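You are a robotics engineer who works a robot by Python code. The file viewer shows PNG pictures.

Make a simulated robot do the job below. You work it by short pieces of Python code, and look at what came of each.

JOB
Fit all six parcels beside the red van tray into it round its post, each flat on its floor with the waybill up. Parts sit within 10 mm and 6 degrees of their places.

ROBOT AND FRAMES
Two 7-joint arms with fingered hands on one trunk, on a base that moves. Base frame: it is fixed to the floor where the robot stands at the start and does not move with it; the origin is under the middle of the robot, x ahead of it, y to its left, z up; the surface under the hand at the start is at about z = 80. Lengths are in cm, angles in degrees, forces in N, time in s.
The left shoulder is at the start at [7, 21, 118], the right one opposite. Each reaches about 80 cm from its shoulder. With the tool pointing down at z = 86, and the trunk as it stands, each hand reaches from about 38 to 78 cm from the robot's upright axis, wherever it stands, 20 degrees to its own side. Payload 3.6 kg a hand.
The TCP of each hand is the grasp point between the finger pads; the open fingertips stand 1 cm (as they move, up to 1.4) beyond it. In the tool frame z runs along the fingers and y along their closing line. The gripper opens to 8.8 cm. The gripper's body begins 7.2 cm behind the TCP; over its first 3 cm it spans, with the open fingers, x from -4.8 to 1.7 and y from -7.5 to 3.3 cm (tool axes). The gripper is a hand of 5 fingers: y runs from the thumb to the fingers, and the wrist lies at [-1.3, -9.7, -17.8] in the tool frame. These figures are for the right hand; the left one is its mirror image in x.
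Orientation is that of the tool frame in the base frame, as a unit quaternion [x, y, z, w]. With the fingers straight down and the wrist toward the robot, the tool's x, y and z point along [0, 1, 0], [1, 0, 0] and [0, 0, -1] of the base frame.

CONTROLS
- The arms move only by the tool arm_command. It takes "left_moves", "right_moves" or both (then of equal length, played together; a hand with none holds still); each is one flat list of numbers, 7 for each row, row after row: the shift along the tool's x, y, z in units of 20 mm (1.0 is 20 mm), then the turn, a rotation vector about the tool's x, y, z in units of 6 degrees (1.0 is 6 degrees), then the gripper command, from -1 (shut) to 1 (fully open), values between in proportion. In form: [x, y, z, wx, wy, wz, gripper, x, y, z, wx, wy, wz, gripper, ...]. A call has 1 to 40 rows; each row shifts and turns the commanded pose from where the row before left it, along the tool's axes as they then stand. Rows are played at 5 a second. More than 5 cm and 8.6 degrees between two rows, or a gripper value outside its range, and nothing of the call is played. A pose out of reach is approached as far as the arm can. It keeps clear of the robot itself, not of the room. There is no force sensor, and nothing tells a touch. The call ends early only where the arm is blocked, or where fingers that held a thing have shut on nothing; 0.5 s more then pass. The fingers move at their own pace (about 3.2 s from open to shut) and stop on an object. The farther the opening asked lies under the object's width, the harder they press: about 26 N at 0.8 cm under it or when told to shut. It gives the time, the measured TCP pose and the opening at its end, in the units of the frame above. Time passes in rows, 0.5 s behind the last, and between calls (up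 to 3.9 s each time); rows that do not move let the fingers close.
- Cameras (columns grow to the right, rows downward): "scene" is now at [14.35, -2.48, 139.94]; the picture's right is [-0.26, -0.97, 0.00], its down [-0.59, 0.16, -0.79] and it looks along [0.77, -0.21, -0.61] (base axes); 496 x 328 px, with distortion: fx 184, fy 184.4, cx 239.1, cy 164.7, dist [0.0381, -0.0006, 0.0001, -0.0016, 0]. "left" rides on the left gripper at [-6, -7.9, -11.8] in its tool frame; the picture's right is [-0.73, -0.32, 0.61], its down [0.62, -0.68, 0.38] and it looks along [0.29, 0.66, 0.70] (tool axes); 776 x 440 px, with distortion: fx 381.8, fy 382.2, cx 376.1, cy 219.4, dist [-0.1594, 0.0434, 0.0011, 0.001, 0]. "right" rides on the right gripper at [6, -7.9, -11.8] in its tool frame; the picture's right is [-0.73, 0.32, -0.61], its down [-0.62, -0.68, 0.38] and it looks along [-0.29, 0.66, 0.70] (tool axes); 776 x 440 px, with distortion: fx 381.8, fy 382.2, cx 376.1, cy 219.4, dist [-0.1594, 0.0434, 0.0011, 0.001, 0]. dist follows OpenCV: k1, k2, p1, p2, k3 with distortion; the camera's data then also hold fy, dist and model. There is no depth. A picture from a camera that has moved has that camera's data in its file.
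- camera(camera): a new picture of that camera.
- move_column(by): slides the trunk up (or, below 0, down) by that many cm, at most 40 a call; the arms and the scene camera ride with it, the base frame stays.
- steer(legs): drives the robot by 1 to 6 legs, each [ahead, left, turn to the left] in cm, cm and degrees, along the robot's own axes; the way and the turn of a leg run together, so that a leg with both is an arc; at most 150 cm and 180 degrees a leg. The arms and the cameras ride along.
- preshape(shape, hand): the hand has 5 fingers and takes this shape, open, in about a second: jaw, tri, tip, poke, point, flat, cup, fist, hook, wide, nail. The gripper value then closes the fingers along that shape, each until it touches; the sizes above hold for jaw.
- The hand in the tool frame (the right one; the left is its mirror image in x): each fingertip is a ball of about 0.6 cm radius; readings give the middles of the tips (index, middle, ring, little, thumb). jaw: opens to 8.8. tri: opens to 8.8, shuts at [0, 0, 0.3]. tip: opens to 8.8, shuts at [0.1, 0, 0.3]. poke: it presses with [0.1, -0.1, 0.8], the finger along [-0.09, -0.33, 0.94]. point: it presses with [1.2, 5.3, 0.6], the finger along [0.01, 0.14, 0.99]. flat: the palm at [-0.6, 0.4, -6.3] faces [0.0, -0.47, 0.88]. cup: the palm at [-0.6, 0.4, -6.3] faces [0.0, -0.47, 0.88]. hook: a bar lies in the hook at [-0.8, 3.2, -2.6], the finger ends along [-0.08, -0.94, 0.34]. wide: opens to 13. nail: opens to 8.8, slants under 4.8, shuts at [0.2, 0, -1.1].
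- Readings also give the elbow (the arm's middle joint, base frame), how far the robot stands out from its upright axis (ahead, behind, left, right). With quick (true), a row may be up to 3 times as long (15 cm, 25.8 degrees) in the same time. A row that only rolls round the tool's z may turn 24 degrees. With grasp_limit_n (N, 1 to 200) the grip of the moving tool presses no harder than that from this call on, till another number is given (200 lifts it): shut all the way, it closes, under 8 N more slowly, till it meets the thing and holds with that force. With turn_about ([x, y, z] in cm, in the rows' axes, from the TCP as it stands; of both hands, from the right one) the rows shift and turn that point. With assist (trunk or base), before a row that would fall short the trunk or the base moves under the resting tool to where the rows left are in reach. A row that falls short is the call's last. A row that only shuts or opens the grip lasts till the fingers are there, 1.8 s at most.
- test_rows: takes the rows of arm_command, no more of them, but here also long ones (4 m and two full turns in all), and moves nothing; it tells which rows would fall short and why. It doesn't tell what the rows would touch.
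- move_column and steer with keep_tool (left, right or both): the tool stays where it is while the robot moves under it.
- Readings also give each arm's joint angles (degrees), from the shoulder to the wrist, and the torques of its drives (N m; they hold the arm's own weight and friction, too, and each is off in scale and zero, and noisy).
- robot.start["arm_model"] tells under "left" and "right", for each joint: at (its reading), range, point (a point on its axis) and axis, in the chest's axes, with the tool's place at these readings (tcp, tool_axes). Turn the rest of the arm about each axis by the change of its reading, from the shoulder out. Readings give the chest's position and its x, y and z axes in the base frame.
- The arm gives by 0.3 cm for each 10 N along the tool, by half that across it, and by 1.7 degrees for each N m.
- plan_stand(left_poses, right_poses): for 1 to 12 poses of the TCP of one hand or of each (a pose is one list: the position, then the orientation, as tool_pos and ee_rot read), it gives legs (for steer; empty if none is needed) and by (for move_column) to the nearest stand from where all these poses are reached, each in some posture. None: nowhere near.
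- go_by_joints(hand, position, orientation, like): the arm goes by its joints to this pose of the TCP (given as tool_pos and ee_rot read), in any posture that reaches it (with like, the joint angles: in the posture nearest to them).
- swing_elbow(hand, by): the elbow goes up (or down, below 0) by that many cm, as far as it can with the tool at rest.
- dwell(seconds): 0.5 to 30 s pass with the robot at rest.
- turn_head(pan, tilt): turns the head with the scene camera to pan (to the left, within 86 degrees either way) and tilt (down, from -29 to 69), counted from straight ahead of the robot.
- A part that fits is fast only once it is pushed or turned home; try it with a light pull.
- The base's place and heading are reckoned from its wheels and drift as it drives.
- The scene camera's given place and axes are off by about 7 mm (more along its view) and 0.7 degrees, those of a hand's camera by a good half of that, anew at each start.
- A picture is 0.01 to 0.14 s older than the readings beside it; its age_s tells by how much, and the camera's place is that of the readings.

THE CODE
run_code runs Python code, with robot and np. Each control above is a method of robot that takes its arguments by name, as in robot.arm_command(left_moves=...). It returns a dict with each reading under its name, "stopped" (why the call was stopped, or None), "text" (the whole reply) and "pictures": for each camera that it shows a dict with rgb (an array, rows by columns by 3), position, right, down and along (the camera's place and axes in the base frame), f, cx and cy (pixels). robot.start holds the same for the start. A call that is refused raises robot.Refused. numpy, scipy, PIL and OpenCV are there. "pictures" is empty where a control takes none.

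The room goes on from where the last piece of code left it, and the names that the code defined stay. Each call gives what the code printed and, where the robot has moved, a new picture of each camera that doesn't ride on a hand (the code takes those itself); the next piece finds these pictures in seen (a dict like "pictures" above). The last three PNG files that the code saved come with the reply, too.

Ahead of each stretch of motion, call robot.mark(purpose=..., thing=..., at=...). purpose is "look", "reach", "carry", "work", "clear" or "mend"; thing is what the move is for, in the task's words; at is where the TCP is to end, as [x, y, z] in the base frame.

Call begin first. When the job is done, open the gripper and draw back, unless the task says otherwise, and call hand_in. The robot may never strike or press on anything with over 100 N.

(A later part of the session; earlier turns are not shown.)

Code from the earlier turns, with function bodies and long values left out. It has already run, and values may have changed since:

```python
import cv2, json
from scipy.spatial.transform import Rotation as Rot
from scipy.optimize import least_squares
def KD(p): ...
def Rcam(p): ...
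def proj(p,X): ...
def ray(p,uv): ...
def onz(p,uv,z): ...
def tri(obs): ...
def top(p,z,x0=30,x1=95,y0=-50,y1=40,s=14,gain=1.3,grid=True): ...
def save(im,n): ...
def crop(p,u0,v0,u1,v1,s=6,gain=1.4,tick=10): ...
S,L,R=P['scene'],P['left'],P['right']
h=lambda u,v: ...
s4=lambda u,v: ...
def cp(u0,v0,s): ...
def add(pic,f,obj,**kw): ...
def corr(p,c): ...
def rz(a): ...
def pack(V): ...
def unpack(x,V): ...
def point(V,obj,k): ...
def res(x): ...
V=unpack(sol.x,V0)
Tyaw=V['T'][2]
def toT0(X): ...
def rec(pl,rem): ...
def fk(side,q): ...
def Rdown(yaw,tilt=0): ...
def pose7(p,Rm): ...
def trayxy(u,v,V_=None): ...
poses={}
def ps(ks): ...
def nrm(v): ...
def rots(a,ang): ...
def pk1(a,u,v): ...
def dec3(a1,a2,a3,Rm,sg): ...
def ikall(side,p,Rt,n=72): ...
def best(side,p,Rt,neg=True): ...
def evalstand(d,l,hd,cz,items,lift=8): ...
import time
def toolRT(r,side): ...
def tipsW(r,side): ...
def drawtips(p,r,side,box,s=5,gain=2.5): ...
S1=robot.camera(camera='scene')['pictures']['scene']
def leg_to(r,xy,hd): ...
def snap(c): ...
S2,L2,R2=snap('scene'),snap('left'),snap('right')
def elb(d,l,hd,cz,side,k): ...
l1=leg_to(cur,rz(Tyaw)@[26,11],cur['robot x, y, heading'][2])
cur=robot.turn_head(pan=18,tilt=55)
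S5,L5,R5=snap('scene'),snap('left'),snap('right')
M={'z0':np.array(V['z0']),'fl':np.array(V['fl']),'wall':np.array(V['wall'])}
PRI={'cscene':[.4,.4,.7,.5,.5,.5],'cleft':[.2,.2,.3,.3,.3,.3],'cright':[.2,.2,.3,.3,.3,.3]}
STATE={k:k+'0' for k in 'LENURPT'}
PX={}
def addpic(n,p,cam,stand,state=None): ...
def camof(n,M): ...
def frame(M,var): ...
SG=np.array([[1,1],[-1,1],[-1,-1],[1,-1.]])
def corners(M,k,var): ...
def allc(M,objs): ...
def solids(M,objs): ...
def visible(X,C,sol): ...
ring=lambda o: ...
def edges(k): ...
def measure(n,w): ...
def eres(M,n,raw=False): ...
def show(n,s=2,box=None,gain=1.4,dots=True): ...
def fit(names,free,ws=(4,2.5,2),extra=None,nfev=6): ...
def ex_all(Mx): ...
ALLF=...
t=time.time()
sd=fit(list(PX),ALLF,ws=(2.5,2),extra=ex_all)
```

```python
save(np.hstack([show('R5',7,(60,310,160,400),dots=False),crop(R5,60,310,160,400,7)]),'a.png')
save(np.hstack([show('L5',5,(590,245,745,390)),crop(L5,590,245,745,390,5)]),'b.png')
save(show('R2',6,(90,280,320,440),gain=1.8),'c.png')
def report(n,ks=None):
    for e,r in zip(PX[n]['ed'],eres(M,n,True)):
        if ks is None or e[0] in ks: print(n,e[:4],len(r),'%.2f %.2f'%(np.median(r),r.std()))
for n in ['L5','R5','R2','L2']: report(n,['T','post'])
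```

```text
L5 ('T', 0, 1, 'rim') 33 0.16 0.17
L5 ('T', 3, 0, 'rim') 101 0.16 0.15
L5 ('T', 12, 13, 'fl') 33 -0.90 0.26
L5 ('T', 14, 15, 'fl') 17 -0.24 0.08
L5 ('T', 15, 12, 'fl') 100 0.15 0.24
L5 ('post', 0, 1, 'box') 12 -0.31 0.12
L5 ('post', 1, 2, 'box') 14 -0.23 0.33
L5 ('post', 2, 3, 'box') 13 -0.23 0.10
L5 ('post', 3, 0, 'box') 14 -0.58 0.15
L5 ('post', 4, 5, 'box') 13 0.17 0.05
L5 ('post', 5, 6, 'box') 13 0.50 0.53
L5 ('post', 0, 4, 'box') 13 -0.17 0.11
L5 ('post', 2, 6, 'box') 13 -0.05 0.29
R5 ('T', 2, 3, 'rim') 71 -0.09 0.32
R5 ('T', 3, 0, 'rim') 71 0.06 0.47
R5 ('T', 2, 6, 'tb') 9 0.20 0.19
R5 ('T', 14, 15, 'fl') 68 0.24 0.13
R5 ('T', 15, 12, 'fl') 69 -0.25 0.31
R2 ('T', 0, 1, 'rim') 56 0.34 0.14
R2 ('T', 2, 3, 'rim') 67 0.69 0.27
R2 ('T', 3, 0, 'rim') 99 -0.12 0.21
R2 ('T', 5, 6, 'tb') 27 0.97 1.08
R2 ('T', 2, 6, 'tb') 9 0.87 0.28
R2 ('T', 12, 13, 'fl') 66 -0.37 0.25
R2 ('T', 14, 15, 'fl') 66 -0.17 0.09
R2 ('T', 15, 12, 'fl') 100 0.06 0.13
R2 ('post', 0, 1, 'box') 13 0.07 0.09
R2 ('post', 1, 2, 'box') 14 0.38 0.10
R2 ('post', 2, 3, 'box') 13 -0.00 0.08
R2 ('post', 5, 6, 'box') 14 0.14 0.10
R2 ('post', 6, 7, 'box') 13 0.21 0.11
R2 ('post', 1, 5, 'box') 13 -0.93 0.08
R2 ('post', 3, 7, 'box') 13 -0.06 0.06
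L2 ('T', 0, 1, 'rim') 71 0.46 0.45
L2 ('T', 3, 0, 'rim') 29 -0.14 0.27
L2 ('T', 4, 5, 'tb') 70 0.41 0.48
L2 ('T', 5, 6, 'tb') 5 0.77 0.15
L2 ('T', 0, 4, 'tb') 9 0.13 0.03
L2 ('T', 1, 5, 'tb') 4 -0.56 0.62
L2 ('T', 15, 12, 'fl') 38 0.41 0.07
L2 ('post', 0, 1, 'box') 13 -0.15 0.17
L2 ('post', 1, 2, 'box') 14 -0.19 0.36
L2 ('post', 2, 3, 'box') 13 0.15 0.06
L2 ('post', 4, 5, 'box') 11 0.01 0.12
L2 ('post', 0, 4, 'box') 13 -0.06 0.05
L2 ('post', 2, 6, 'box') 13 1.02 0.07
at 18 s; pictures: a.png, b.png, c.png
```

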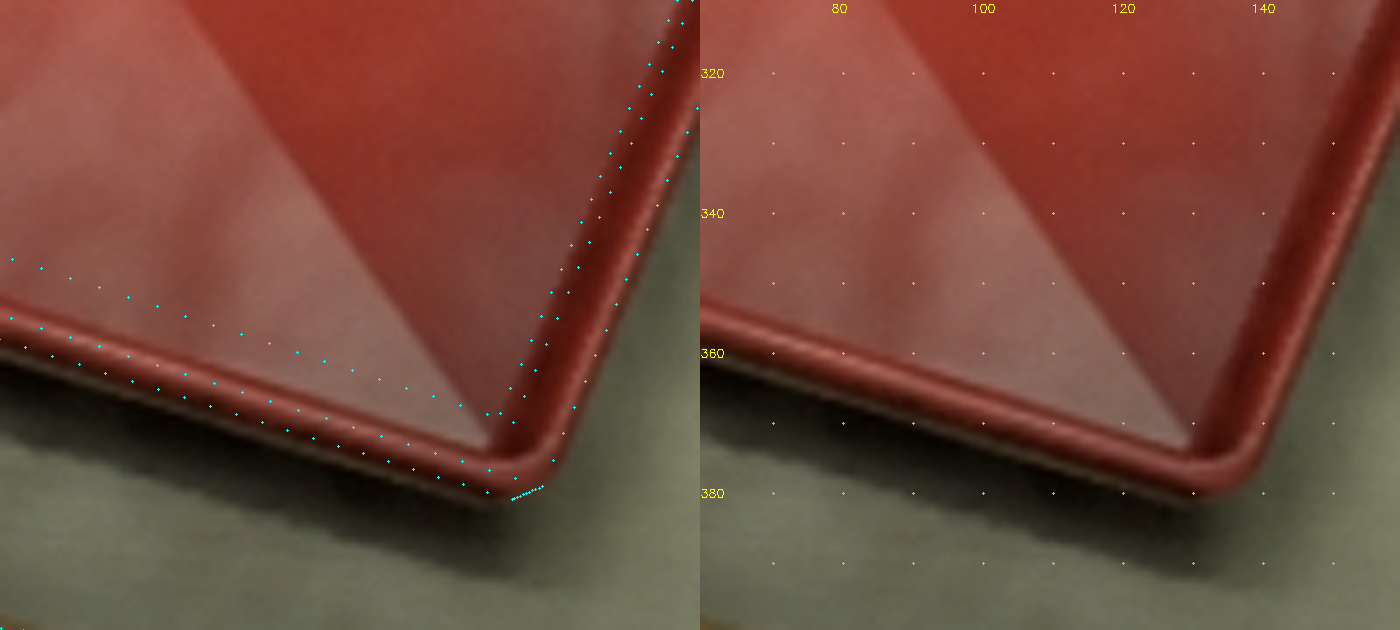

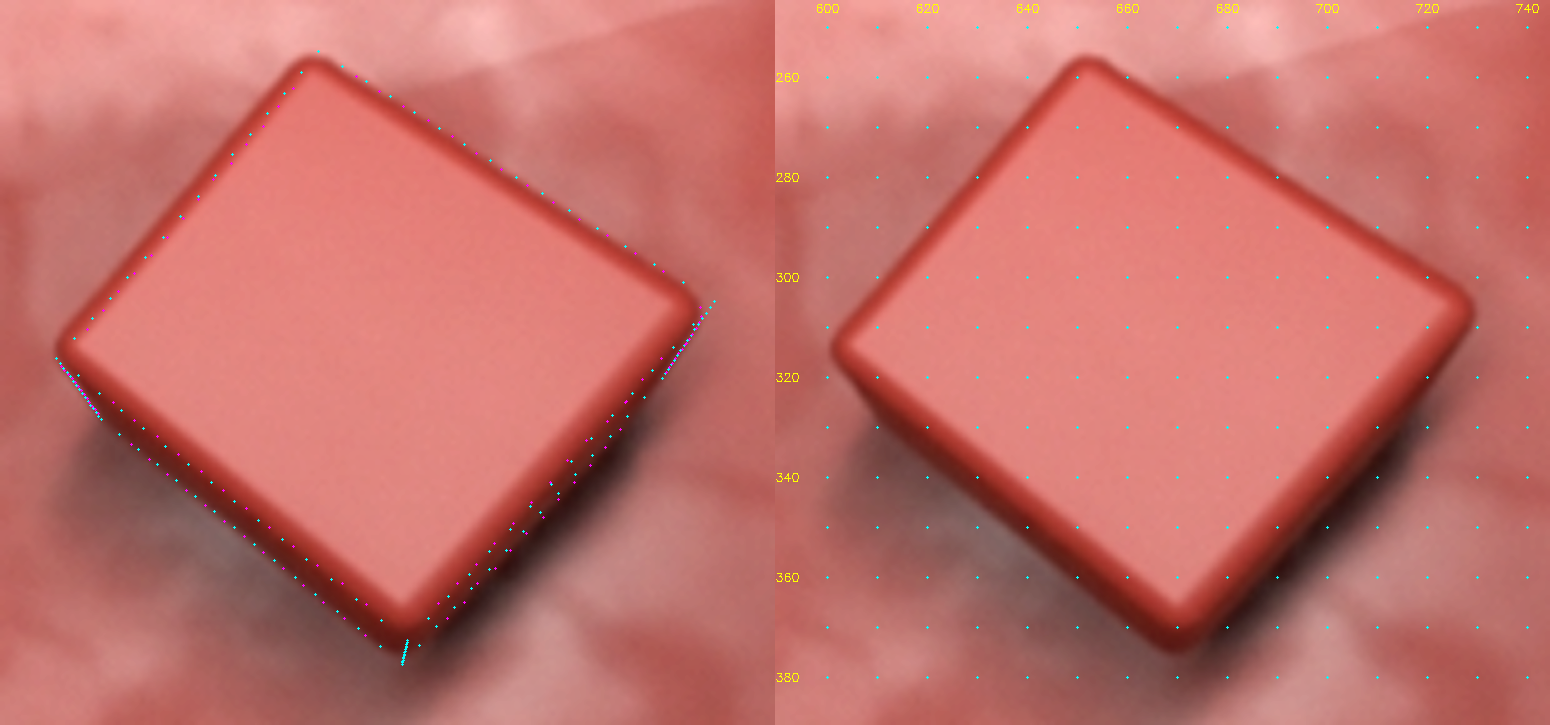

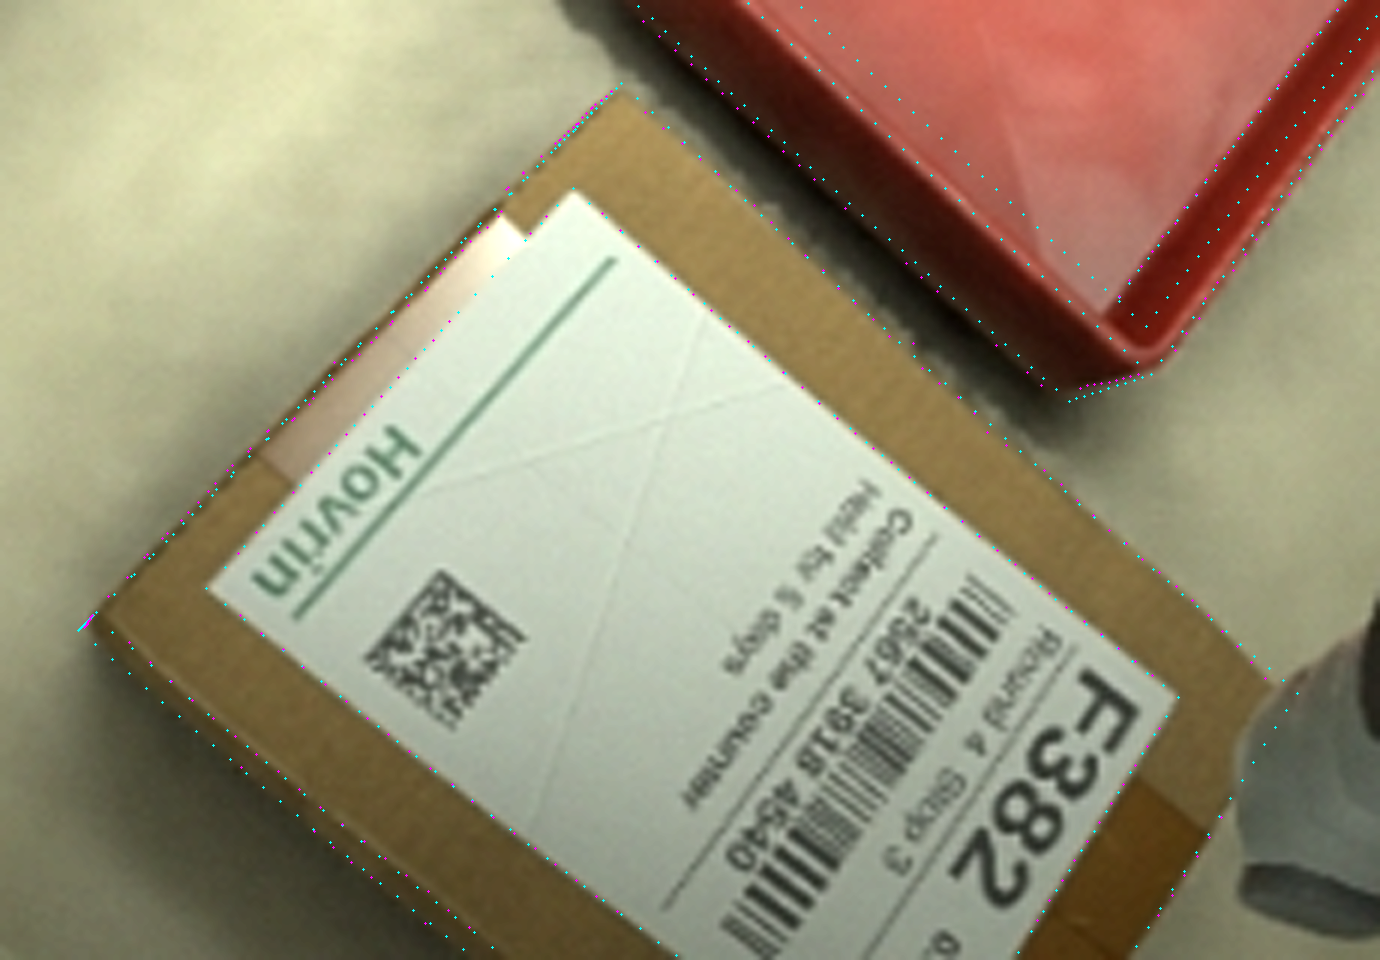

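```python
M['ins']=np.array([.2,.62,.69]); M['wall']=np.array([.38])
M['shT'][0]+=.18; M['T0'][:2]-=rz(M['T0'][2])@[.09,0]; M['shpost'][3]+=.09
def corners(M,k,var):
    o,Rm=frame(M,var); s=M['sh'+k]; xy=SG*s[:2]/2; col=lambda xy,z:np.c_[xy,np.full(4,z)]
    if k=='T':
        i=M['ins']; C=[col(xy,s[2]),col(xy-SG*i[0],0),col(xy-SG*M['wall'][0],s[2]),col(xy-SG*i[1],i[2])]
    elif k=='post': C=[col(xy+s[3:5],s[2]),col(xy+s[3:5],M['fl'][0])]
    else: C=[col(xy,s[2]),col(xy,0),col(s[3:5]+(SG*s[6:8]/2)@rz(s[5]).T,s[2]+.03)]
    return np.concatenate(C)@Rm.T+o
_measure=measure
def measure(n,w):
    _measure(n,w)
    P_=PX[n]
    if P_['cam']=='scene': return
    q=camof(n,M);C=allc(M,P_['objs'])['T'];sol=solids(M,P_['objs']);img=P_['p']['rgb'].astype(np.float32);Hh,Ww=img.shape[:2]
    cen=C[8:12].mean(0);off=np.arange(-3,3.01,.25)
    for a,b in ring(8):
        mid=(C[a]+C[b])/2
        if (q['position']-mid)@nrm(cen-mid)>-1: continue
        t=np.linspace(.03,.97,80)[:,None];X=C[a]*(1-t)+C[b]*t;uv=proj(q,X);tg=nrm(proj(q,X+(C[b]-C[a])*.01)-uv+1e-9);nn=np.c_[-tg[:,1],tg[:,0]]
        nn*=np.sign(((proj(q,X+(cen-mid)*.02)-uv)*nn).sum(1))[:,None]
        ok=visible(X,q['position'],sol)&(uv[:,0]>6)&(uv[:,0]<Ww-7)&(uv[:,1]>6)&(uv[:,1]<Hh-7)&(nrm(X-q['position'])@q['along']>.5)
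        if ok.sum()<5: continue
        uv,nn=uv[ok],nn[ok];g=(uv[:,None]+off[None,:,None]*nn[:,None]).astype(np.float32)
        pr=cv2.remap(img,g[...,0],g[...,1],cv2.INTER_CUBIC);sc=(pr[:,4:]-pr[:,:-4])[...,1];i=sc.argmax(1)
        ok=(sc.max(1)>6)&(i>0)&(i<sc.shape[1]-1)&(pr[:,4,0]>1.4*pr[:,4,1])&(pr[:,4,0]>50)
        if ok.sum()>=8:
            pts=(uv+nn*off[2:-2][i][:,None])[ok]; P_['ed'].append(('T',a,b,'irim',pts,ray(q,pts)@Rcam(q).T,.5,np.sqrt(3/len(pts))))
ALLF+=['ins']
def ex_all(Mx):
    r=[]
    for k in 'LENURP': r+=list((np.sort(Mx['sh'+k][6:8])-[7.6,13.0])/.1)
    return r
sd=fit(list(PX),ALLF,ws=(2.5,2),extra=ex_all)
for k in sd:
    if k[0]!='j': print(k,M[k],'  +-',sd[k])
for n in ['L0','R0','L5','R5','R2','L2']: report(n,['T'])
```

```text
z0 [80.38]   +- [0.21]
fl [0.48]   +- [0.06]
wall [0.25]   +- [0.08]
shT [28.76 41.76  3.57]   +- [0.1  0.11 0.05]
T0 [ 74.39 -23.43 -15.38]   +- [0.19 0.18 0.17]
shpost [ 5.46  5.67  6.06 -1.19  6.48]   +- [0.04 0.03 0.06 0.05 0.02]
cscene [ 0.28 -0.37 -0.29 -0.66 -0.13 -0.98]   +- [0.13 0.13 0.17 0.08 0.11 0.13]
cleft [-0.    0.02 -0.17 -0.19  0.62 -0.08]   +- [0.14 0.13 0.17 0.12 0.1  0.13]
cright [ 0.02  0.14 -0.05 -0.12  0.03 -0.12]   +- [0.12 0.13 0.18 0.12 0.11 0.13]
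stB [-0.08 -0.05  0.08]   +- [0.07 0.09 0.08]
stC [-0.38 -0.29  0.63]   +- [0.11 0.13 0.09]
shL [ 8.14 18.35  5.21  0.01  0.13 -0.05  7.64 13.05]   +- [0.06 0.08 0.04 0.04 0.03 0.35 0.04 0.04]
shE [23.23  8.33  4.96 -0.12  0.07  0.18 13.08  7.63]   +- [0.08 0.04 0.04 0.03 0.02 0.13 0.04 0.02]
shN [11.38 16.31  4.71  0.54  0.9   1.01  7.55 13.04]   +- [0.05 0.08 0.05 0.02 0.04 0.2  0.04 0.05]
shU [ 8.17 13.96  5.55  0.2   0.4   0.03  7.62 12.96]   +- [0.04 0.05 0.05 0.02 0.02 0.19 0.02 0.04]
shR [ 9.43 20.31  4.67  0.12  2.92 -1.28  7.57 12.97]   +- [0.04 0.06 0.04 0.01 0.02 0.12 0.02 0.04]
shP [10.52 15.41  5.37 -0.12  0.47  1.61  7.6  12.99]   +- [0.04 0.06 0.06 0.02 0.02 0.18 0.02 0.04]
L0 [ 95.56  21.64 -21.72]   +- [0.24 0.23 0.32]
E0 [ 81.1    7.48 -20.61]   +- [0.2  0.19 0.18]
N0 [ 76.69  29.62 -28.32]   +- [0.21 0.2  0.22]
U0 [ 61.83  13.05 -12.52]   +- [0.17 0.16 0.23]
R0 [ 53.98  -8.29 -16.14]   +- [0.15 0.14 0.19]
P0 [ 47.7  -34.77 -15.98]   +- [0.16 0.16 0.22]
ins [190.17   0.71   0.55]   +- [24.75  0.03  0.06]
L0 ('T', 0, 1, 'rim') 13 0.51 0.40
L0 ('T', 15, 12, 'fl') 7 0.35 0.05
R0 ('T', 0, 1, 'rim') 72 0.46 0.23
R0 ('T', 2, 3, 'rim') 72 0.24 0.12
R0 ('T', 3, 0, 'rim') 84 -0.09 0.23
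R0 ('T', 12, 13, 'fl') 66 -0.04 0.27
R0 ('T', 14, 15, 'fl') 66 -0.25 0.15
R0 ('T', 15, 12, 'fl') 100 -0.16 0.08
R0 ('T', 9, 10, 'irim') 23 1.16 0.56
L5 ('T', 0, 1, 'rim') 33 0.00 0.12
L5 ('T', 3, 0, 'rim') 102 0.12 0.13
L5 ('T', 12, 13, 'fl') 33 -0.48 0.22
L5 ('T', 14, 15, 'fl') 17 -0.25 0.08
L5 ('T', 15, 12, 'fl') 100 0.20 0.22
R5 ('T', 2, 3, 'rim') 72 -0.43 0.48
R5 ('T', 3, 0, 'rim') 71 0.02 0.59
R5 ('T', 14, 15, 'fl') 68 0.60 0.12
R5 ('T', 15, 12, 'fl') 69 -0.41 0.33
R5 ('T', 9, 10, 'irim') 19 -0.41 0.10
R2 ('T', 0, 1, 'rim') 56 0.44 0.14
R2 ('T', 2, 3, 'rim') 69 0.25 0.26
R2 ('T', 3, 0, 'rim') 100 -0.07 0.27
R2 ('T', 1, 5, 'tb') 5 -0.37 0.45
R2 ('T', 12, 13, 'fl') 67 -0.25 0.21
R2 ('T', 14, 15, 'fl') 67 -0.18 0.15
R2 ('T', 15, 12, 'fl') 100 -0.14 0.09
L2 ('T', 0, 1, 'rim') 72 -0.10 0.20
L2 ('T', 3, 0, 'rim') 29 -0.09 0.29
L2 ('T', 12, 13, 'fl') 65 -0.00 0.44
L2 ('T', 15, 12, 'fl') 38 0.21 0.07
at 18 s; pictures: none, as the robot has not moved
```

```python
M['ins'][0]=0.0
def rimstrip(n,side,z=None):
    q=camof(n,M);o,Rm=frame(M,PX[n]['objs']['T']);a,b,hh=M['shT'][0]/2,M['shT'][1]/2,z or M['shT'][2]
    t=np.linspace(-1,1,200)[:,None];d=np.linspace(-1.5,1,250)[None,:]
    x,y={'far':(a+d+0*t,b*t+0*d),'near':(-a-d+0*t,b*t+0*d),'left':(a*t+0*d,b+d+0*t),'right':(a*t+0*d,-b-d+0*t)}[side]
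    uv=proj(q,np.stack([x,y,x*0+hh],-1)@Rm.T+o).astype(np.float32)
    im=np.clip(cv2.remap(PX[n]['p']['rgb'],uv[...,0],uv[...,1],cv2.INTER_CUBIC)*1.5,0,255).astype(np.uint8)
    for dd in(-1,-.5,0,.5): im[::8,int((dd+1.5)*100)]=(0,255,255) if dd==0 else (255,255,0)
    cv2.putText(im,n+side,(2,12),0,.45,(255,255,255),1); im[-2:]=255; im[:,-2:]=255
    return im
save(np.vstack([np.hstack([rimstrip(n,s_) for n in ['L0','L2','L5','R0','R2','R5']]) for s_ in ['far','near','left','right']]),'a.png')
```

```text
at 18 s; pictures: a.png
```

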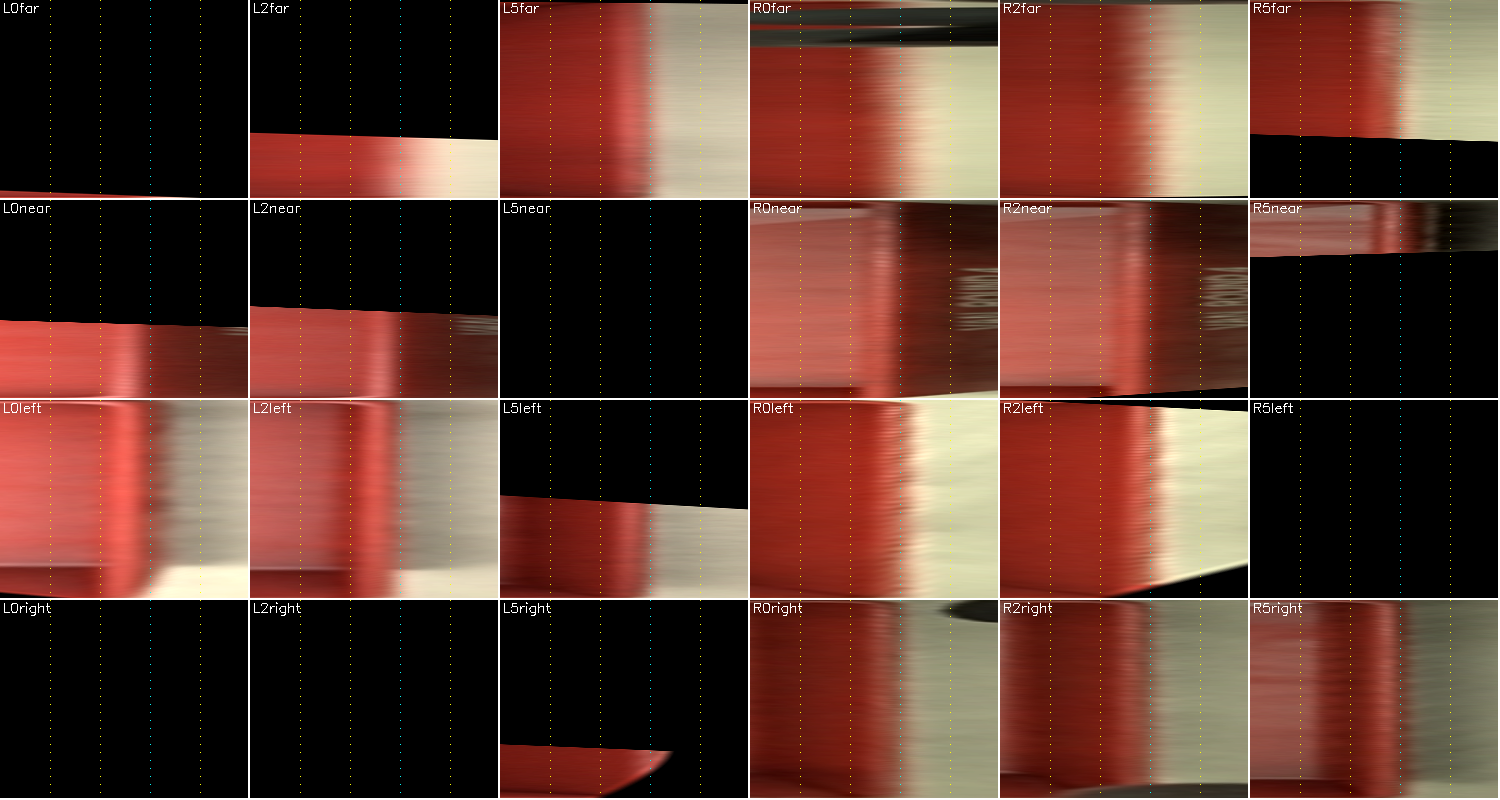

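```python
M['ins'][0]=.33; M['wall'][0]=.38
measure=_measure
def edges(k):
    if k=='T': return [(a,b,'rim') for a,b in ring(0)]+[(a,b,'fl') for a,b in ring(12)]
    e=[(a,b,'box') for a,b in ring(0)+ring(4)+[(i,i+4) for i in range(4)]]
    return e if k=='post' else e+[(a,b,'lab') for a,b in ring(8)]
STAND='stC'
def Rz3(a): return Rot.from_euler('z',a,degrees=True).as_matrix()
def w2o(p,Rm):
    s=M[STAND];Q=Rz3(s[2]); return Q.T@(np.array(p,float)-[s[0],s[1],0]),Q.T@Rm
def o2w(p,Rm):
    s=M[STAND];Q=Rz3(s[2]); return Q@np.array(p,float)+[s[0],s[1],0],Q@Rm
def yawof(Rm): return np.degrees(np.arctan2(Rm[1,1],Rm[0,1]))
CMD={s:toolRT(cur,s) for s in('left','right')}; GRIP={'left':1.,'right':1.}
def mkpath(p0,R0,pts,R1,vmax=4.,acc=.8,blend=5.,rot=(0.,1.),wmax=7.5):
    P_=[np.array(p0,float)]+[np.array(p,float) for p in pts]; D=[P_[0]]
    for i in range(1,len(P_)-1):
        a,b,c=P_[i-1:i+2]; l1,l2=np.linalg.norm(a-b),np.linalg.norm(c-b)
        bl=blend[i-1] if isinstance(blend,list) else (blend,blend)
        A=b+(a-b)/l1*min(bl[0],l1*(1 if i==1 else .5));B=b+(c-b)/l2*min(bl[1],l2*(1 if i==len(P_)-2 else .5))
        D+=[(1-t)**2*A+2*t*(1-t)*b+t*t*B for t in np.linspace(0,1,20)]
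    D=np.array(D+[P_[-1]]); s=np.r_[0,np.cumsum(np.linalg.norm(np.diff(D,axis=0),axis=1)+1e-9)]; Lt=max(s[-1],1e-6)
    rv=Rot.from_matrix(R0.T@R1).as_rotvec(); ang=np.degrees(np.linalg.norm(rv))
    u=np.linspace(0,1,1001); x=np.clip((u-rot[0])/(rot[1]-rot[0]),0,1); g=np.minimum(1,np.minimum(x,1-x)/.2)+1e-9; fr=np.cumsum(g)-g[0];fr/=fr[-1]
    de=np.hypot(np.diff(u)*Lt,np.diff(fr)*ang*vmax/wmax*.6); de=np.maximum(de,np.diff(fr)*ang*vmax/wmax); e=np.r_[0,np.cumsum(de)]; em=(e[1:]+e[:-1])/2
    v=np.minimum(vmax,np.sqrt(2*acc*np.minimum(em,e[-1]-em))+1e-6); T=np.r_[0,np.cumsum(de/v)]; n=max(1,int(np.ceil(T[-1])))
    ui=np.interp(np.arange(1,n+1)/n*T[-1],T,u)
    return [(np.array([np.interp(x*s[-1],s,D[:,j]) for j in range(3)]),R0@Rot.from_rotvec(rv*np.interp(x,u,fr)).as_matrix()) for x in ui]
def torows(start,path,g):
    p,Rm=start;rows=[];g=np.broadcast_to(g,len(path))
    for (q,Q),gi in zip(path,g):
        rows+=list(Rm.T@(q-p)/2)+list(np.degrees(Rot.from_matrix(Rm.T@Q).as_rotvec())/6)+[gi];p,Rm=q,Q
    return [float(x) for x in rows]
def status(side):
    p,Rm=toolRT(cur,side);pw,Rw=o2w(p,Rm)
    print('t',cur['t'],'stop',cur['stopped'],'| tcp',pw,'yaw %.2f'%yawof(Rw),'| err',p-CMD[side][0],np.degrees(Rot.from_matrix(Rm@CMD[side][1].T).as_rotvec()),'| w',cur[side+'_width'])
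    print('  q',cur[side+'_joint angles'],'tq',cur[side+'_joint torques'],'elbow',toT0(cur[side+'_elbow']),cur[side+'_elbow'][2],'chest',cur['chest position'][2]);print('  tips',cur[side+'_fingertips'])
def play(side,path,g=None,test=True,**kw):
    global cur
    if g is None: g=GRIP[side]
    rows=torows(CMD[side],path,g)
    if test:
        tr=robot.test_rows(**{side+'_moves':rows}); print('test:',len(path),'rows;',tr['text'][:400])
        if test=='only': return tr
    cur=robot.arm_command(**{side+'_moves':rows},**kw)
    CMD[side]=path[-1] if not cur['stopped'] else toolRT(cur,side); GRIP[side]=float(np.ravel(g)[-1]); status(side)
def plan(side,ptsW,RW,start=None,**kw):
    pts=[w2o(p,RW)[0] for p in ptsW]; return mkpath(*(start or CMD[side]),pts,w2o(ptsW[-1],RW)[1],**kw)
def gval(w): return float(np.clip(2*w/13-1,-1,1))
def tipz(g): return .3+.216*g-.0255*g*g
def grasp_pose(k,side,depth,dyaw=0):
    o,Rm=frame(M,STATE[k]);s=M['sh'+k];Rg=Rdown(M[STATE[k]][2]+dyaw)
    return o+[0,0,s[2]-depth+tipz(min(s[:2]))]+Rg[:,0]*(-.25 if side=='left' else .25),Rg
def mark(purpose,thing,pW): robot.mark(purpose=purpose,thing=thing,at=[float(round(v,2)) for v in w2o(pW,np.eye(3))[0]])
gp,gR=grasp_pose('N','left',1.05); print(gp)
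path=plan('left',[gp+[0,0,14],gp+[0,0,6]],gR,blend=[(12,8)])
tr=play('left',path,test='only'); print(tr.keys())
```

```text
[76.57 29.4  83.49]
test: 17 rows; every row is in reach
left fingertips at the last pose, as now bent (base frame): [[83.0, 25.1, 90.6], [83.8, 26.3, 90.5], [84.5, 27.5, 90.8], [84.8, 29.1, 92.6], [70.9, 32.4, 90.6]]
dict_keys(['stopped', 'text', 'every row is in reach', 'left fingertips at the last pose, as now bent (base frame)', 'pictures'])
at 18 s; pictures: scene
```

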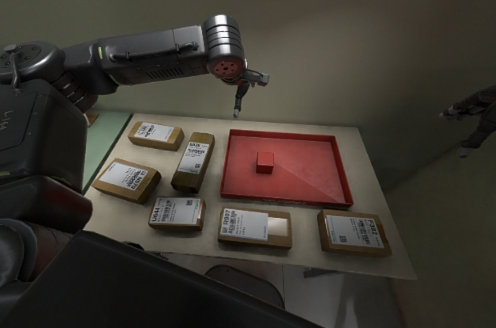

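```python
mark('reach','parcel N570',gp)
play('left',path,test=False)
cnt=[5]
def look(cams,state=None):
    cnt[0]+=1;ns=[]
    for c in cams:
        n=c[0].upper()+str(cnt[0]); addpic(n,snap(c),c,STAND,state); PX[n]['r']=cur; ns.append(n)
    return ns
ns=look(['left','scene'])
sd=fit(ns,[],ws=(6,3))
for n in ns: print(n,M['j'+n])
save(show(ns[0]),'a.png');save(show(ns[1],4,(60,60,420,280)),'b.png')
```

```text
t 23.1 stop None | tcp [76.56 29.49 89.17] yaw -28.29 | err [-0.01  0.09 -0.32] [-0.2  -0.12  0.02] | w 12.94
  q [87.0, 122.6, -111.5, 128.0, 66.6, -33.6, 14.7] tq [-0.71, -0.53, 4.55, 1.12, 0.07, 0.46, 0.21] elbow [30.87 59.5 ] 117.79 chest 117.79
  tips [[-0.47, 6.97, -1.25], [0.91, 7.1, -1.2], [2.27, 7.06, -1.37], [3.84, 6.6, -3.28], [-0.04, -7.07, -1.32]]
L6 [ 0.11 -0.23  0.05  0.18  0.04 -0.1 ]
S6 [-0.01  0.   -0.03  0.01 -0.    0.01]
at 23 s; pictures: scene, a.png, b.png
```

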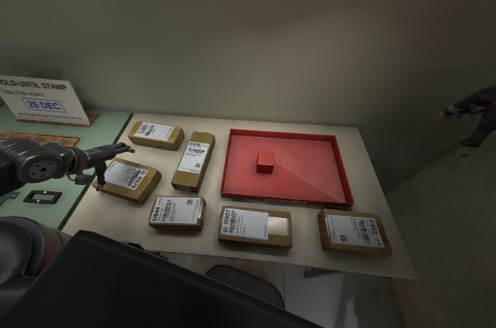

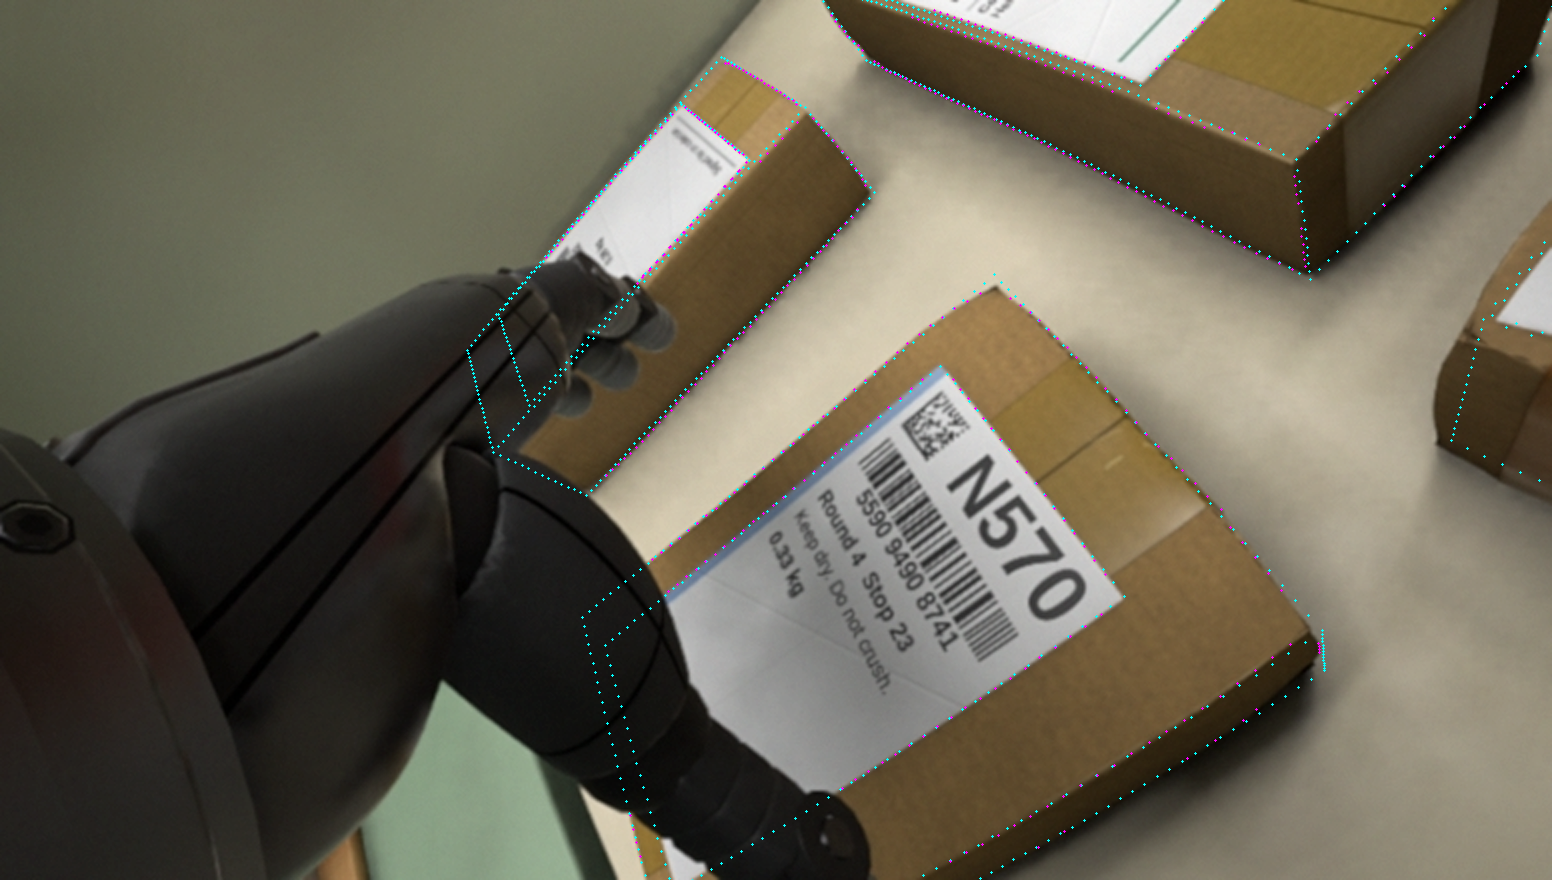

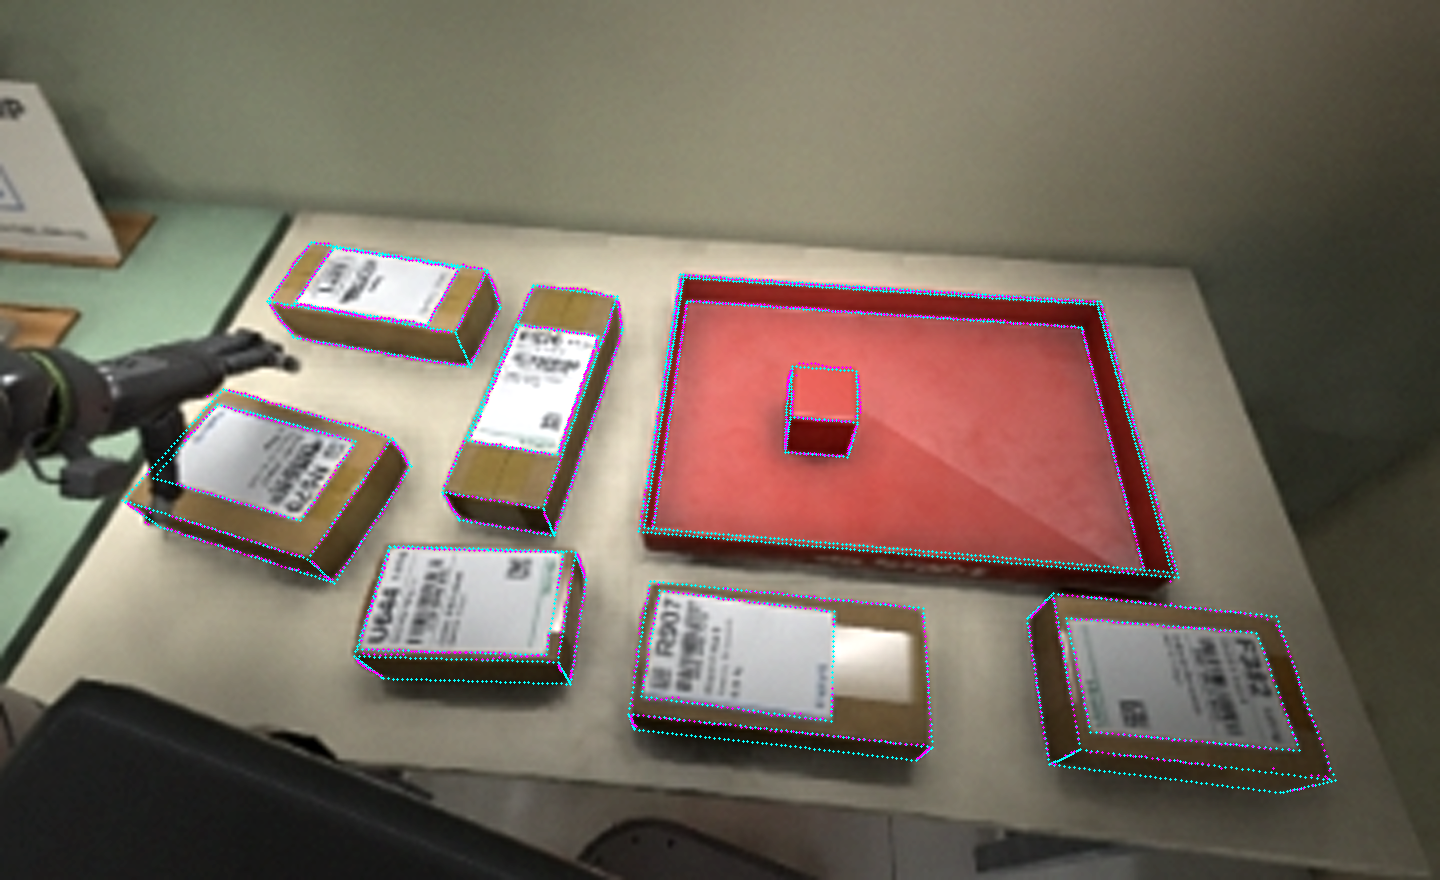

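```python
def measure(n,w):
    _measure(n,w)
    P_=PX[n];img=P_['p']['rgb'].astype(np.float32);new=[]
    for e in P_['ed']:
        if (e[0],e[1],e[2]) in P_.get('skip',()) or e[0] in P_.get('skip',()): continue
        if e[3]=='box' and e[0]!='post':
            pts=e[4];tg=nrm(pts[-1]-pts[0]+1e-9);nn=np.array([-tg[1],tg[0]])
            g=(pts[:,None]+np.array([-1.3,1.3])[None,:,None]*nn).astype(np.float32);c=cv2.remap(img,g[...,0],g[...,1],cv2.INTER_LINEAR)
            ok=~((c[...,2]>.92*c[...,0])&(c[...,2]>80)).any(1)
            if ok.sum()<4: continue
            e=e[:4]+(pts[ok],e[5][ok])+e[6:]
        new.append(e)
    P_['ed']=new
M['shU'][0]=8.4; M['shU'][3]-=.12; M['U0'][:2]+=rz(M['U0'][2])@[.12,0]
ALLF=[k for k in ALLF if k not in('wall',)]
def ex_all(Mx):
    r=[]
    for k in 'LENURP': r+=list((np.sort(Mx['sh'+k][6:8])-[7.6,13.0])/.1)
    return r+[(Mx['ins'][0]-.33)/.01,(Mx['shT'][0]/Mx['shT'][1]-28.76/41.76)/.0005]
sd=fit(list(PX),ALLF,ws=(2.5,2),extra=ex_all)
for k in sd:
    if k[0]!='j' or k[1]=='L': print(k,M[k],'  +-',sd[k])
gp,gR=grasp_pose('N','left',1.05); print(gp)
```

```text
z0 [80.16]   +- [0.18]
fl [0.51]   +- [0.06]
shT [28.84 41.86  3.62]   +- [0.06 0.09 0.05]
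T0 [ 74.44 -23.44 -15.45]   +- [0.17 0.16 0.13]
shpost [ 5.5   5.69  6.11 -1.14  6.5 ]   +- [0.04 0.02 0.05 0.04 0.02]
cscene [ 0.21 -0.43 -0.34 -0.75 -0.15 -0.95]   +- [0.13 0.13 0.16 0.07 0.09 0.1 ]
cleft [-0.02  0.03 -0.04 -0.22  0.69 -0.06]   +- [0.14 0.12 0.16 0.1  0.09 0.1 ]
cright [ 0.03  0.11  0.02 -0.19 -0.02 -0.16]   +- [0.12 0.13 0.17 0.11 0.1  0.11]
stB [-0.08 -0.05  0.09]   +- [0.07 0.09 0.08]
stC [-0.31 -0.37  0.63]   +- [0.09 0.11 0.07]
shL [ 8.37 18.38  5.13  0.1   0.17  0.06  7.67 13.12]   +- [0.05 0.07 0.03 0.03 0.03 0.28 0.03 0.04]
shE [23.25  8.44  4.99 -0.13  0.03  0.19 13.1   7.64]   +- [0.06 0.03 0.03 0.02 0.01 0.12 0.03 0.02]
shN [11.41 16.37  4.74  0.55  0.89  0.85  7.59 13.1 ]   +- [0.04 0.06 0.03 0.02 0.03 0.16 0.02 0.04]
shU [ 8.41 14.33  5.6   0.03  0.21  0.32  7.64 13.  ]   +- [0.04 0.04 0.04 0.02 0.02 0.16 0.02 0.03]
shR [ 9.46 20.37  4.72  0.12  2.93 -1.28  7.59 13.01]   +- [0.03 0.05 0.04 0.01 0.01 0.12 0.02 0.03]
shP [10.55 15.46  5.41 -0.11  0.47  1.57  7.63 13.04]   +- [0.04 0.05 0.06 0.02 0.02 0.17 0.02 0.03]
L0 [ 95.74  21.78 -21.76]   +- [0.19 0.19 0.25]
E0 [ 81.24   7.58 -20.66]   +- [0.17 0.17 0.14]
N0 [ 76.82  29.77 -28.24]   +- [0.18 0.17 0.18]
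U0 [ 62.1   13.3  -12.84]   +- [0.15 0.15 0.19]
R0 [ 54.03  -8.26 -16.13]   +- [0.14 0.14 0.16]
P0 [ 47.73 -34.84 -15.94]   +- [0.15 0.15 0.19]
ins [0.33 0.68 0.54]   +- [0.01 0.02 0.06]
jL0 [-0.01  0.01 -0.   -0.02 -0.01  0.  ]   +- [0.06 0.06 0.05 0.07 0.07 0.07]
jL2 [ 0.01  0.03 -0.03 -0.02  0.07  0.08]   +- [0.06 0.06 0.05 0.07 0.07 0.07]
jL5 [-0.07  0.05 -0.01 -0.01  0.01  0.02]   +- [0.06 0.06 0.06 0.08 0.08 0.08]
jL6 [ 0.07 -0.08  0.04  0.02  0.01 -0.1 ]   +- [0.06 0.07 0.06 0.08 0.07 0.07]
[76.7  29.55 83.29]
at 23 s; pictures: none, as the robot has not moved
```

```python
CELL={'N':(8,12,0),'E':(9.5,-8.5,90),'L':(-4.5,-16,-90),'P':(-6,15,90),'R':(-9,-1,0),'U':(.5,-4,0)}
def actual(side,n=None):
    if n is None: return o2w(*toolRT(cur,side))
    p,Rm=toolRT(PX[n]['r'],side); q0=corr(PX[n]['p'],M['c'+side]); q=camof(n,M); Q=Rcam(q).T@Rcam(q0)
    return q['position']+Q@(p-q0['position']),Q@Rm
def planrel(side,act,ptsW,RW,**kw):
    cp_,cR=o2w(*CMD[side]); return plan(side,[np.array(p)+cp_-act[0] for p in ptsW],RW@act[1].T@cR,**kw)
def grip(side,g,n=1,**kw): play(side,[CMD[side]]*n,g,test=False,**kw)
act=actual('left','L6'); print(act[0])
play('left',planrel('left',act,[gp+[0,0,3],gp],gR,vmax=2,acc=.6),test=False)
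grip('left',-1,1,grasp_limit_n=16)
ns=look(['left','scene'])
M['Ng']=np.r_[M['N0'][:2],M['z0'],0,0,M['N0'][2]]
for n in ns: PX[n]['objs']['N']='Ng'
sd=fit(ns,['Ng'],ws=(10,5,3)); print(M['Ng'],M['N0'],M['j'+ns[0]])
save(show(ns[0]),'a.png');save(show(ns[1],6,(40,100,240,240)),'b.png')
```

```text
[76.63 29.31 89.13]
t 25.0 stop None | tcp [76.65 29.53 83.68] yaw -28.29 | err [-0.05 -0.04  0.03] [-0.07 -0.25  0.03] | w 12.94
  q [92.2, 118.1, -126.1, 122.4, 53.7, -26.6, 22.4] tq [0.31, -2.32, 3.98, 1.06, -0.07, 0.46, 0.24] elbow [33.44 60.01] 116.05 chest 118.02
  tips [[-0.47, 6.97, -1.25], [0.91, 7.1, -1.2], [2.27, 7.06, -1.37], [3.84, 6.6, -3.28], [-0.04, -7.07, -1.32]]
t 26.3 stop None | tcp [76.66 29.51 83.73] yaw -28.29 | err [-0.04 -0.06  0.08] [ 0.03 -0.19  0.03] | w 12.37
  q [92.1, 118.0, -125.9, 122.4, 53.9, -26.7, 22.3] tq [-1.05, -1.81, 3.28, 0.86, 0.07, 0.08, 0.18] elbow [33.44 60.01] 116.05 chest 118.03
  tips [[-0.5, 6.6, -0.93], [0.83, 6.49, -0.68], [2.3, 6.48, -0.83], [3.74, 5.76, -2.4], [0.03, -6.79, -1.08]]
[ 76.77  29.78  80.14  -0.19  -0.6  -28.27] [ 76.82  29.77 -28.24] [ 0.06 -0.14 -0.15  0.01 -0.05 -0.03]
at 26 s; pictures: scene, a.png, b.png
```

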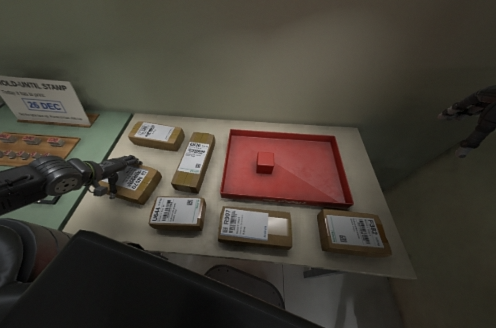

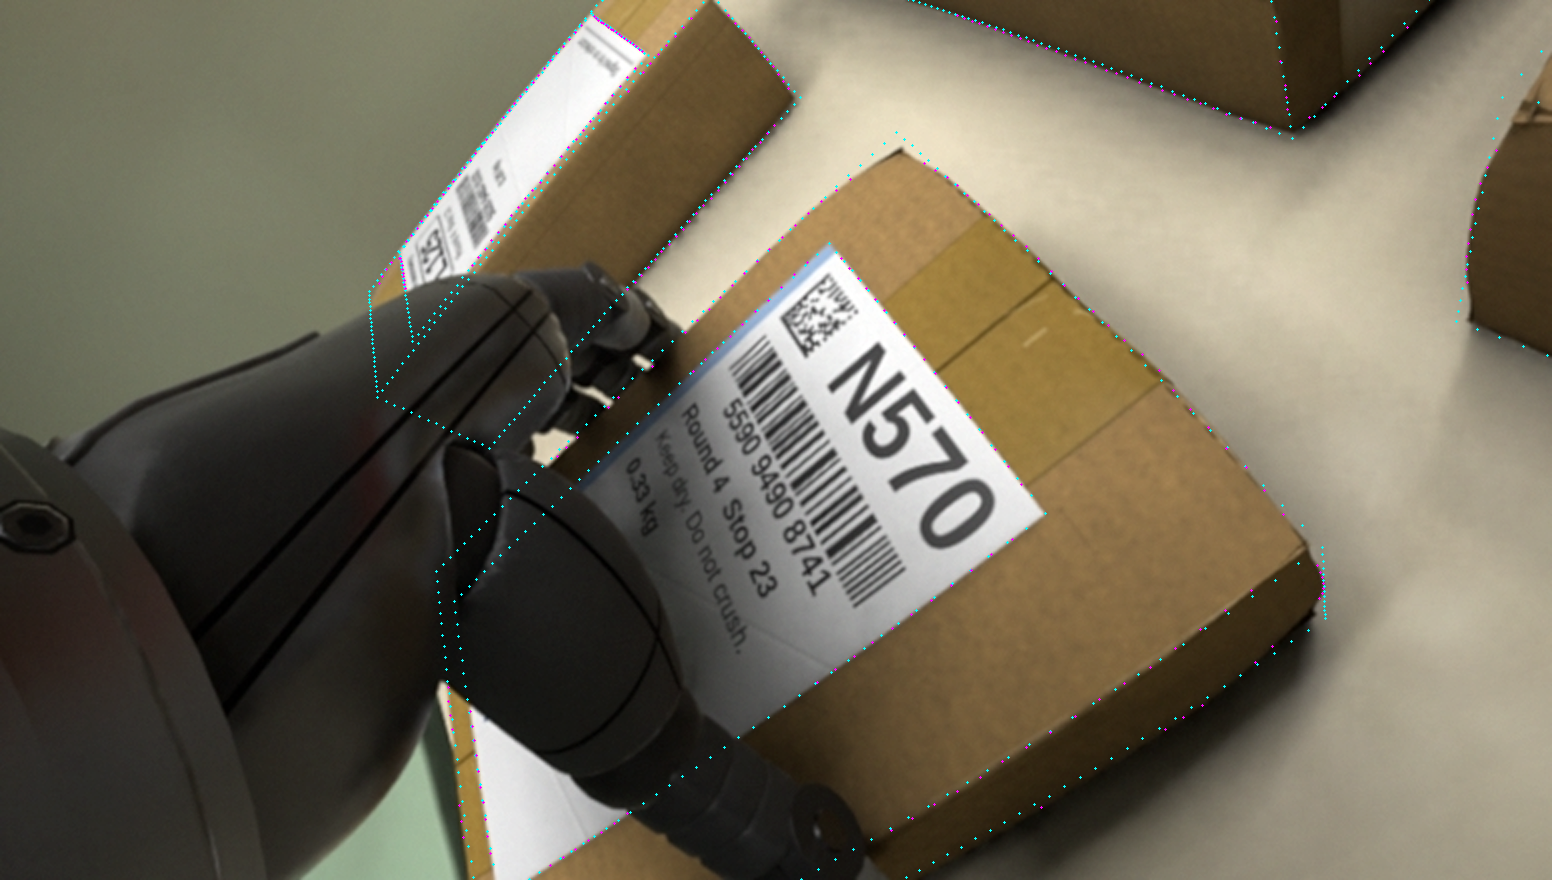

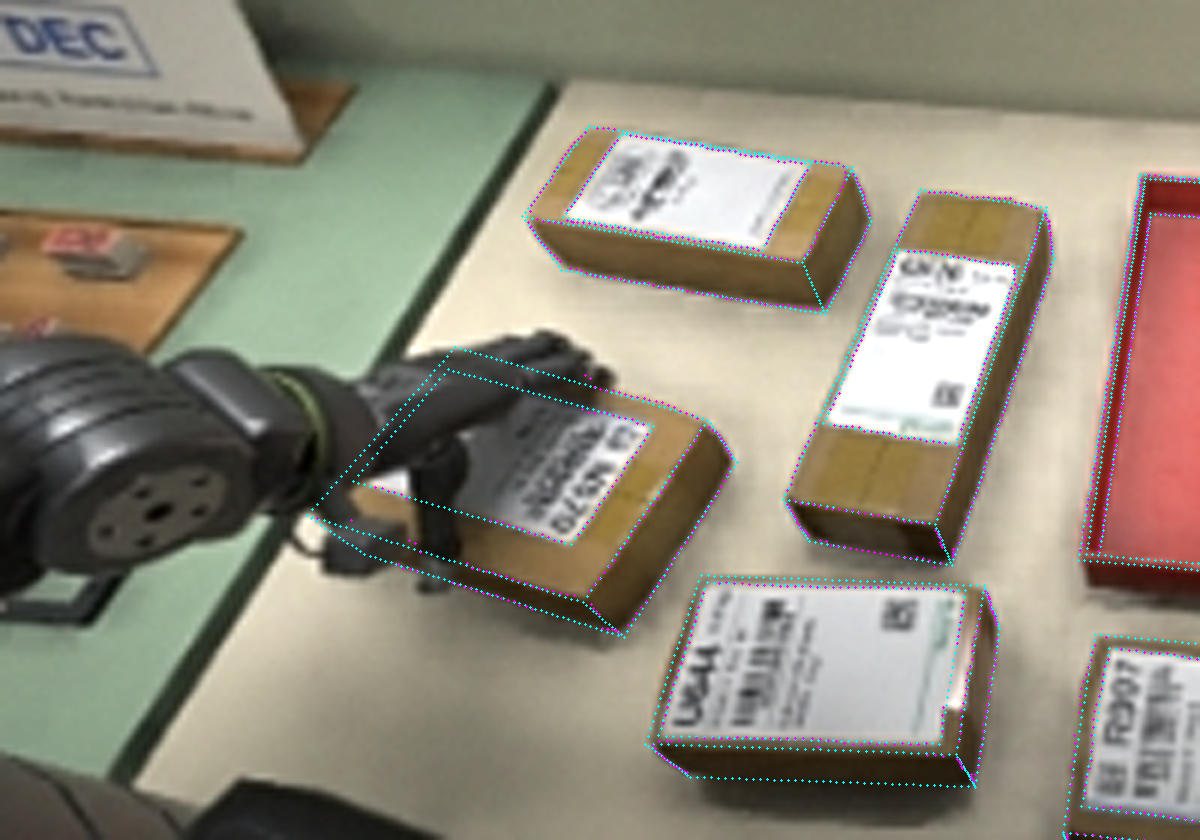

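```python
cur=robot.dwell(seconds=.5); status('left')
Lx=snap('left');Sx=snap('scene')
save(drawtips(corr(Lx,M['cleft']),cur,'left',(240,100,500,440),4,2.),'a.png')
save(drawtips(corr(Sx,M['cscene']),cur,'left',(80,140,180,215),12,2.),'b.png')
```

```text
t 26.8 stop None | tcp [76.55 29.41 83.59] yaw -28.29 | err [-0.15 -0.16 -0.06] [-0.07 -0.25  0.03] | w 12.22
  q [92.2, 118.1, -126.0, 122.4, 53.7, -26.7, 22.4] tq [-1.1, -1.45, 2.91, 0.77, 0.11, -0.19, 0.17] elbow [33.44 60.01] 116.05 chest 118.03
  tips [[-0.5, 6.6, -0.93], [0.91, 6.5, -0.6], [2.3, 6.48, -0.83], [3.74, 5.76, -2.4], [-0.05, -6.67, -0.94]]
at 27 s; pictures: scene, a.png, b.png
```

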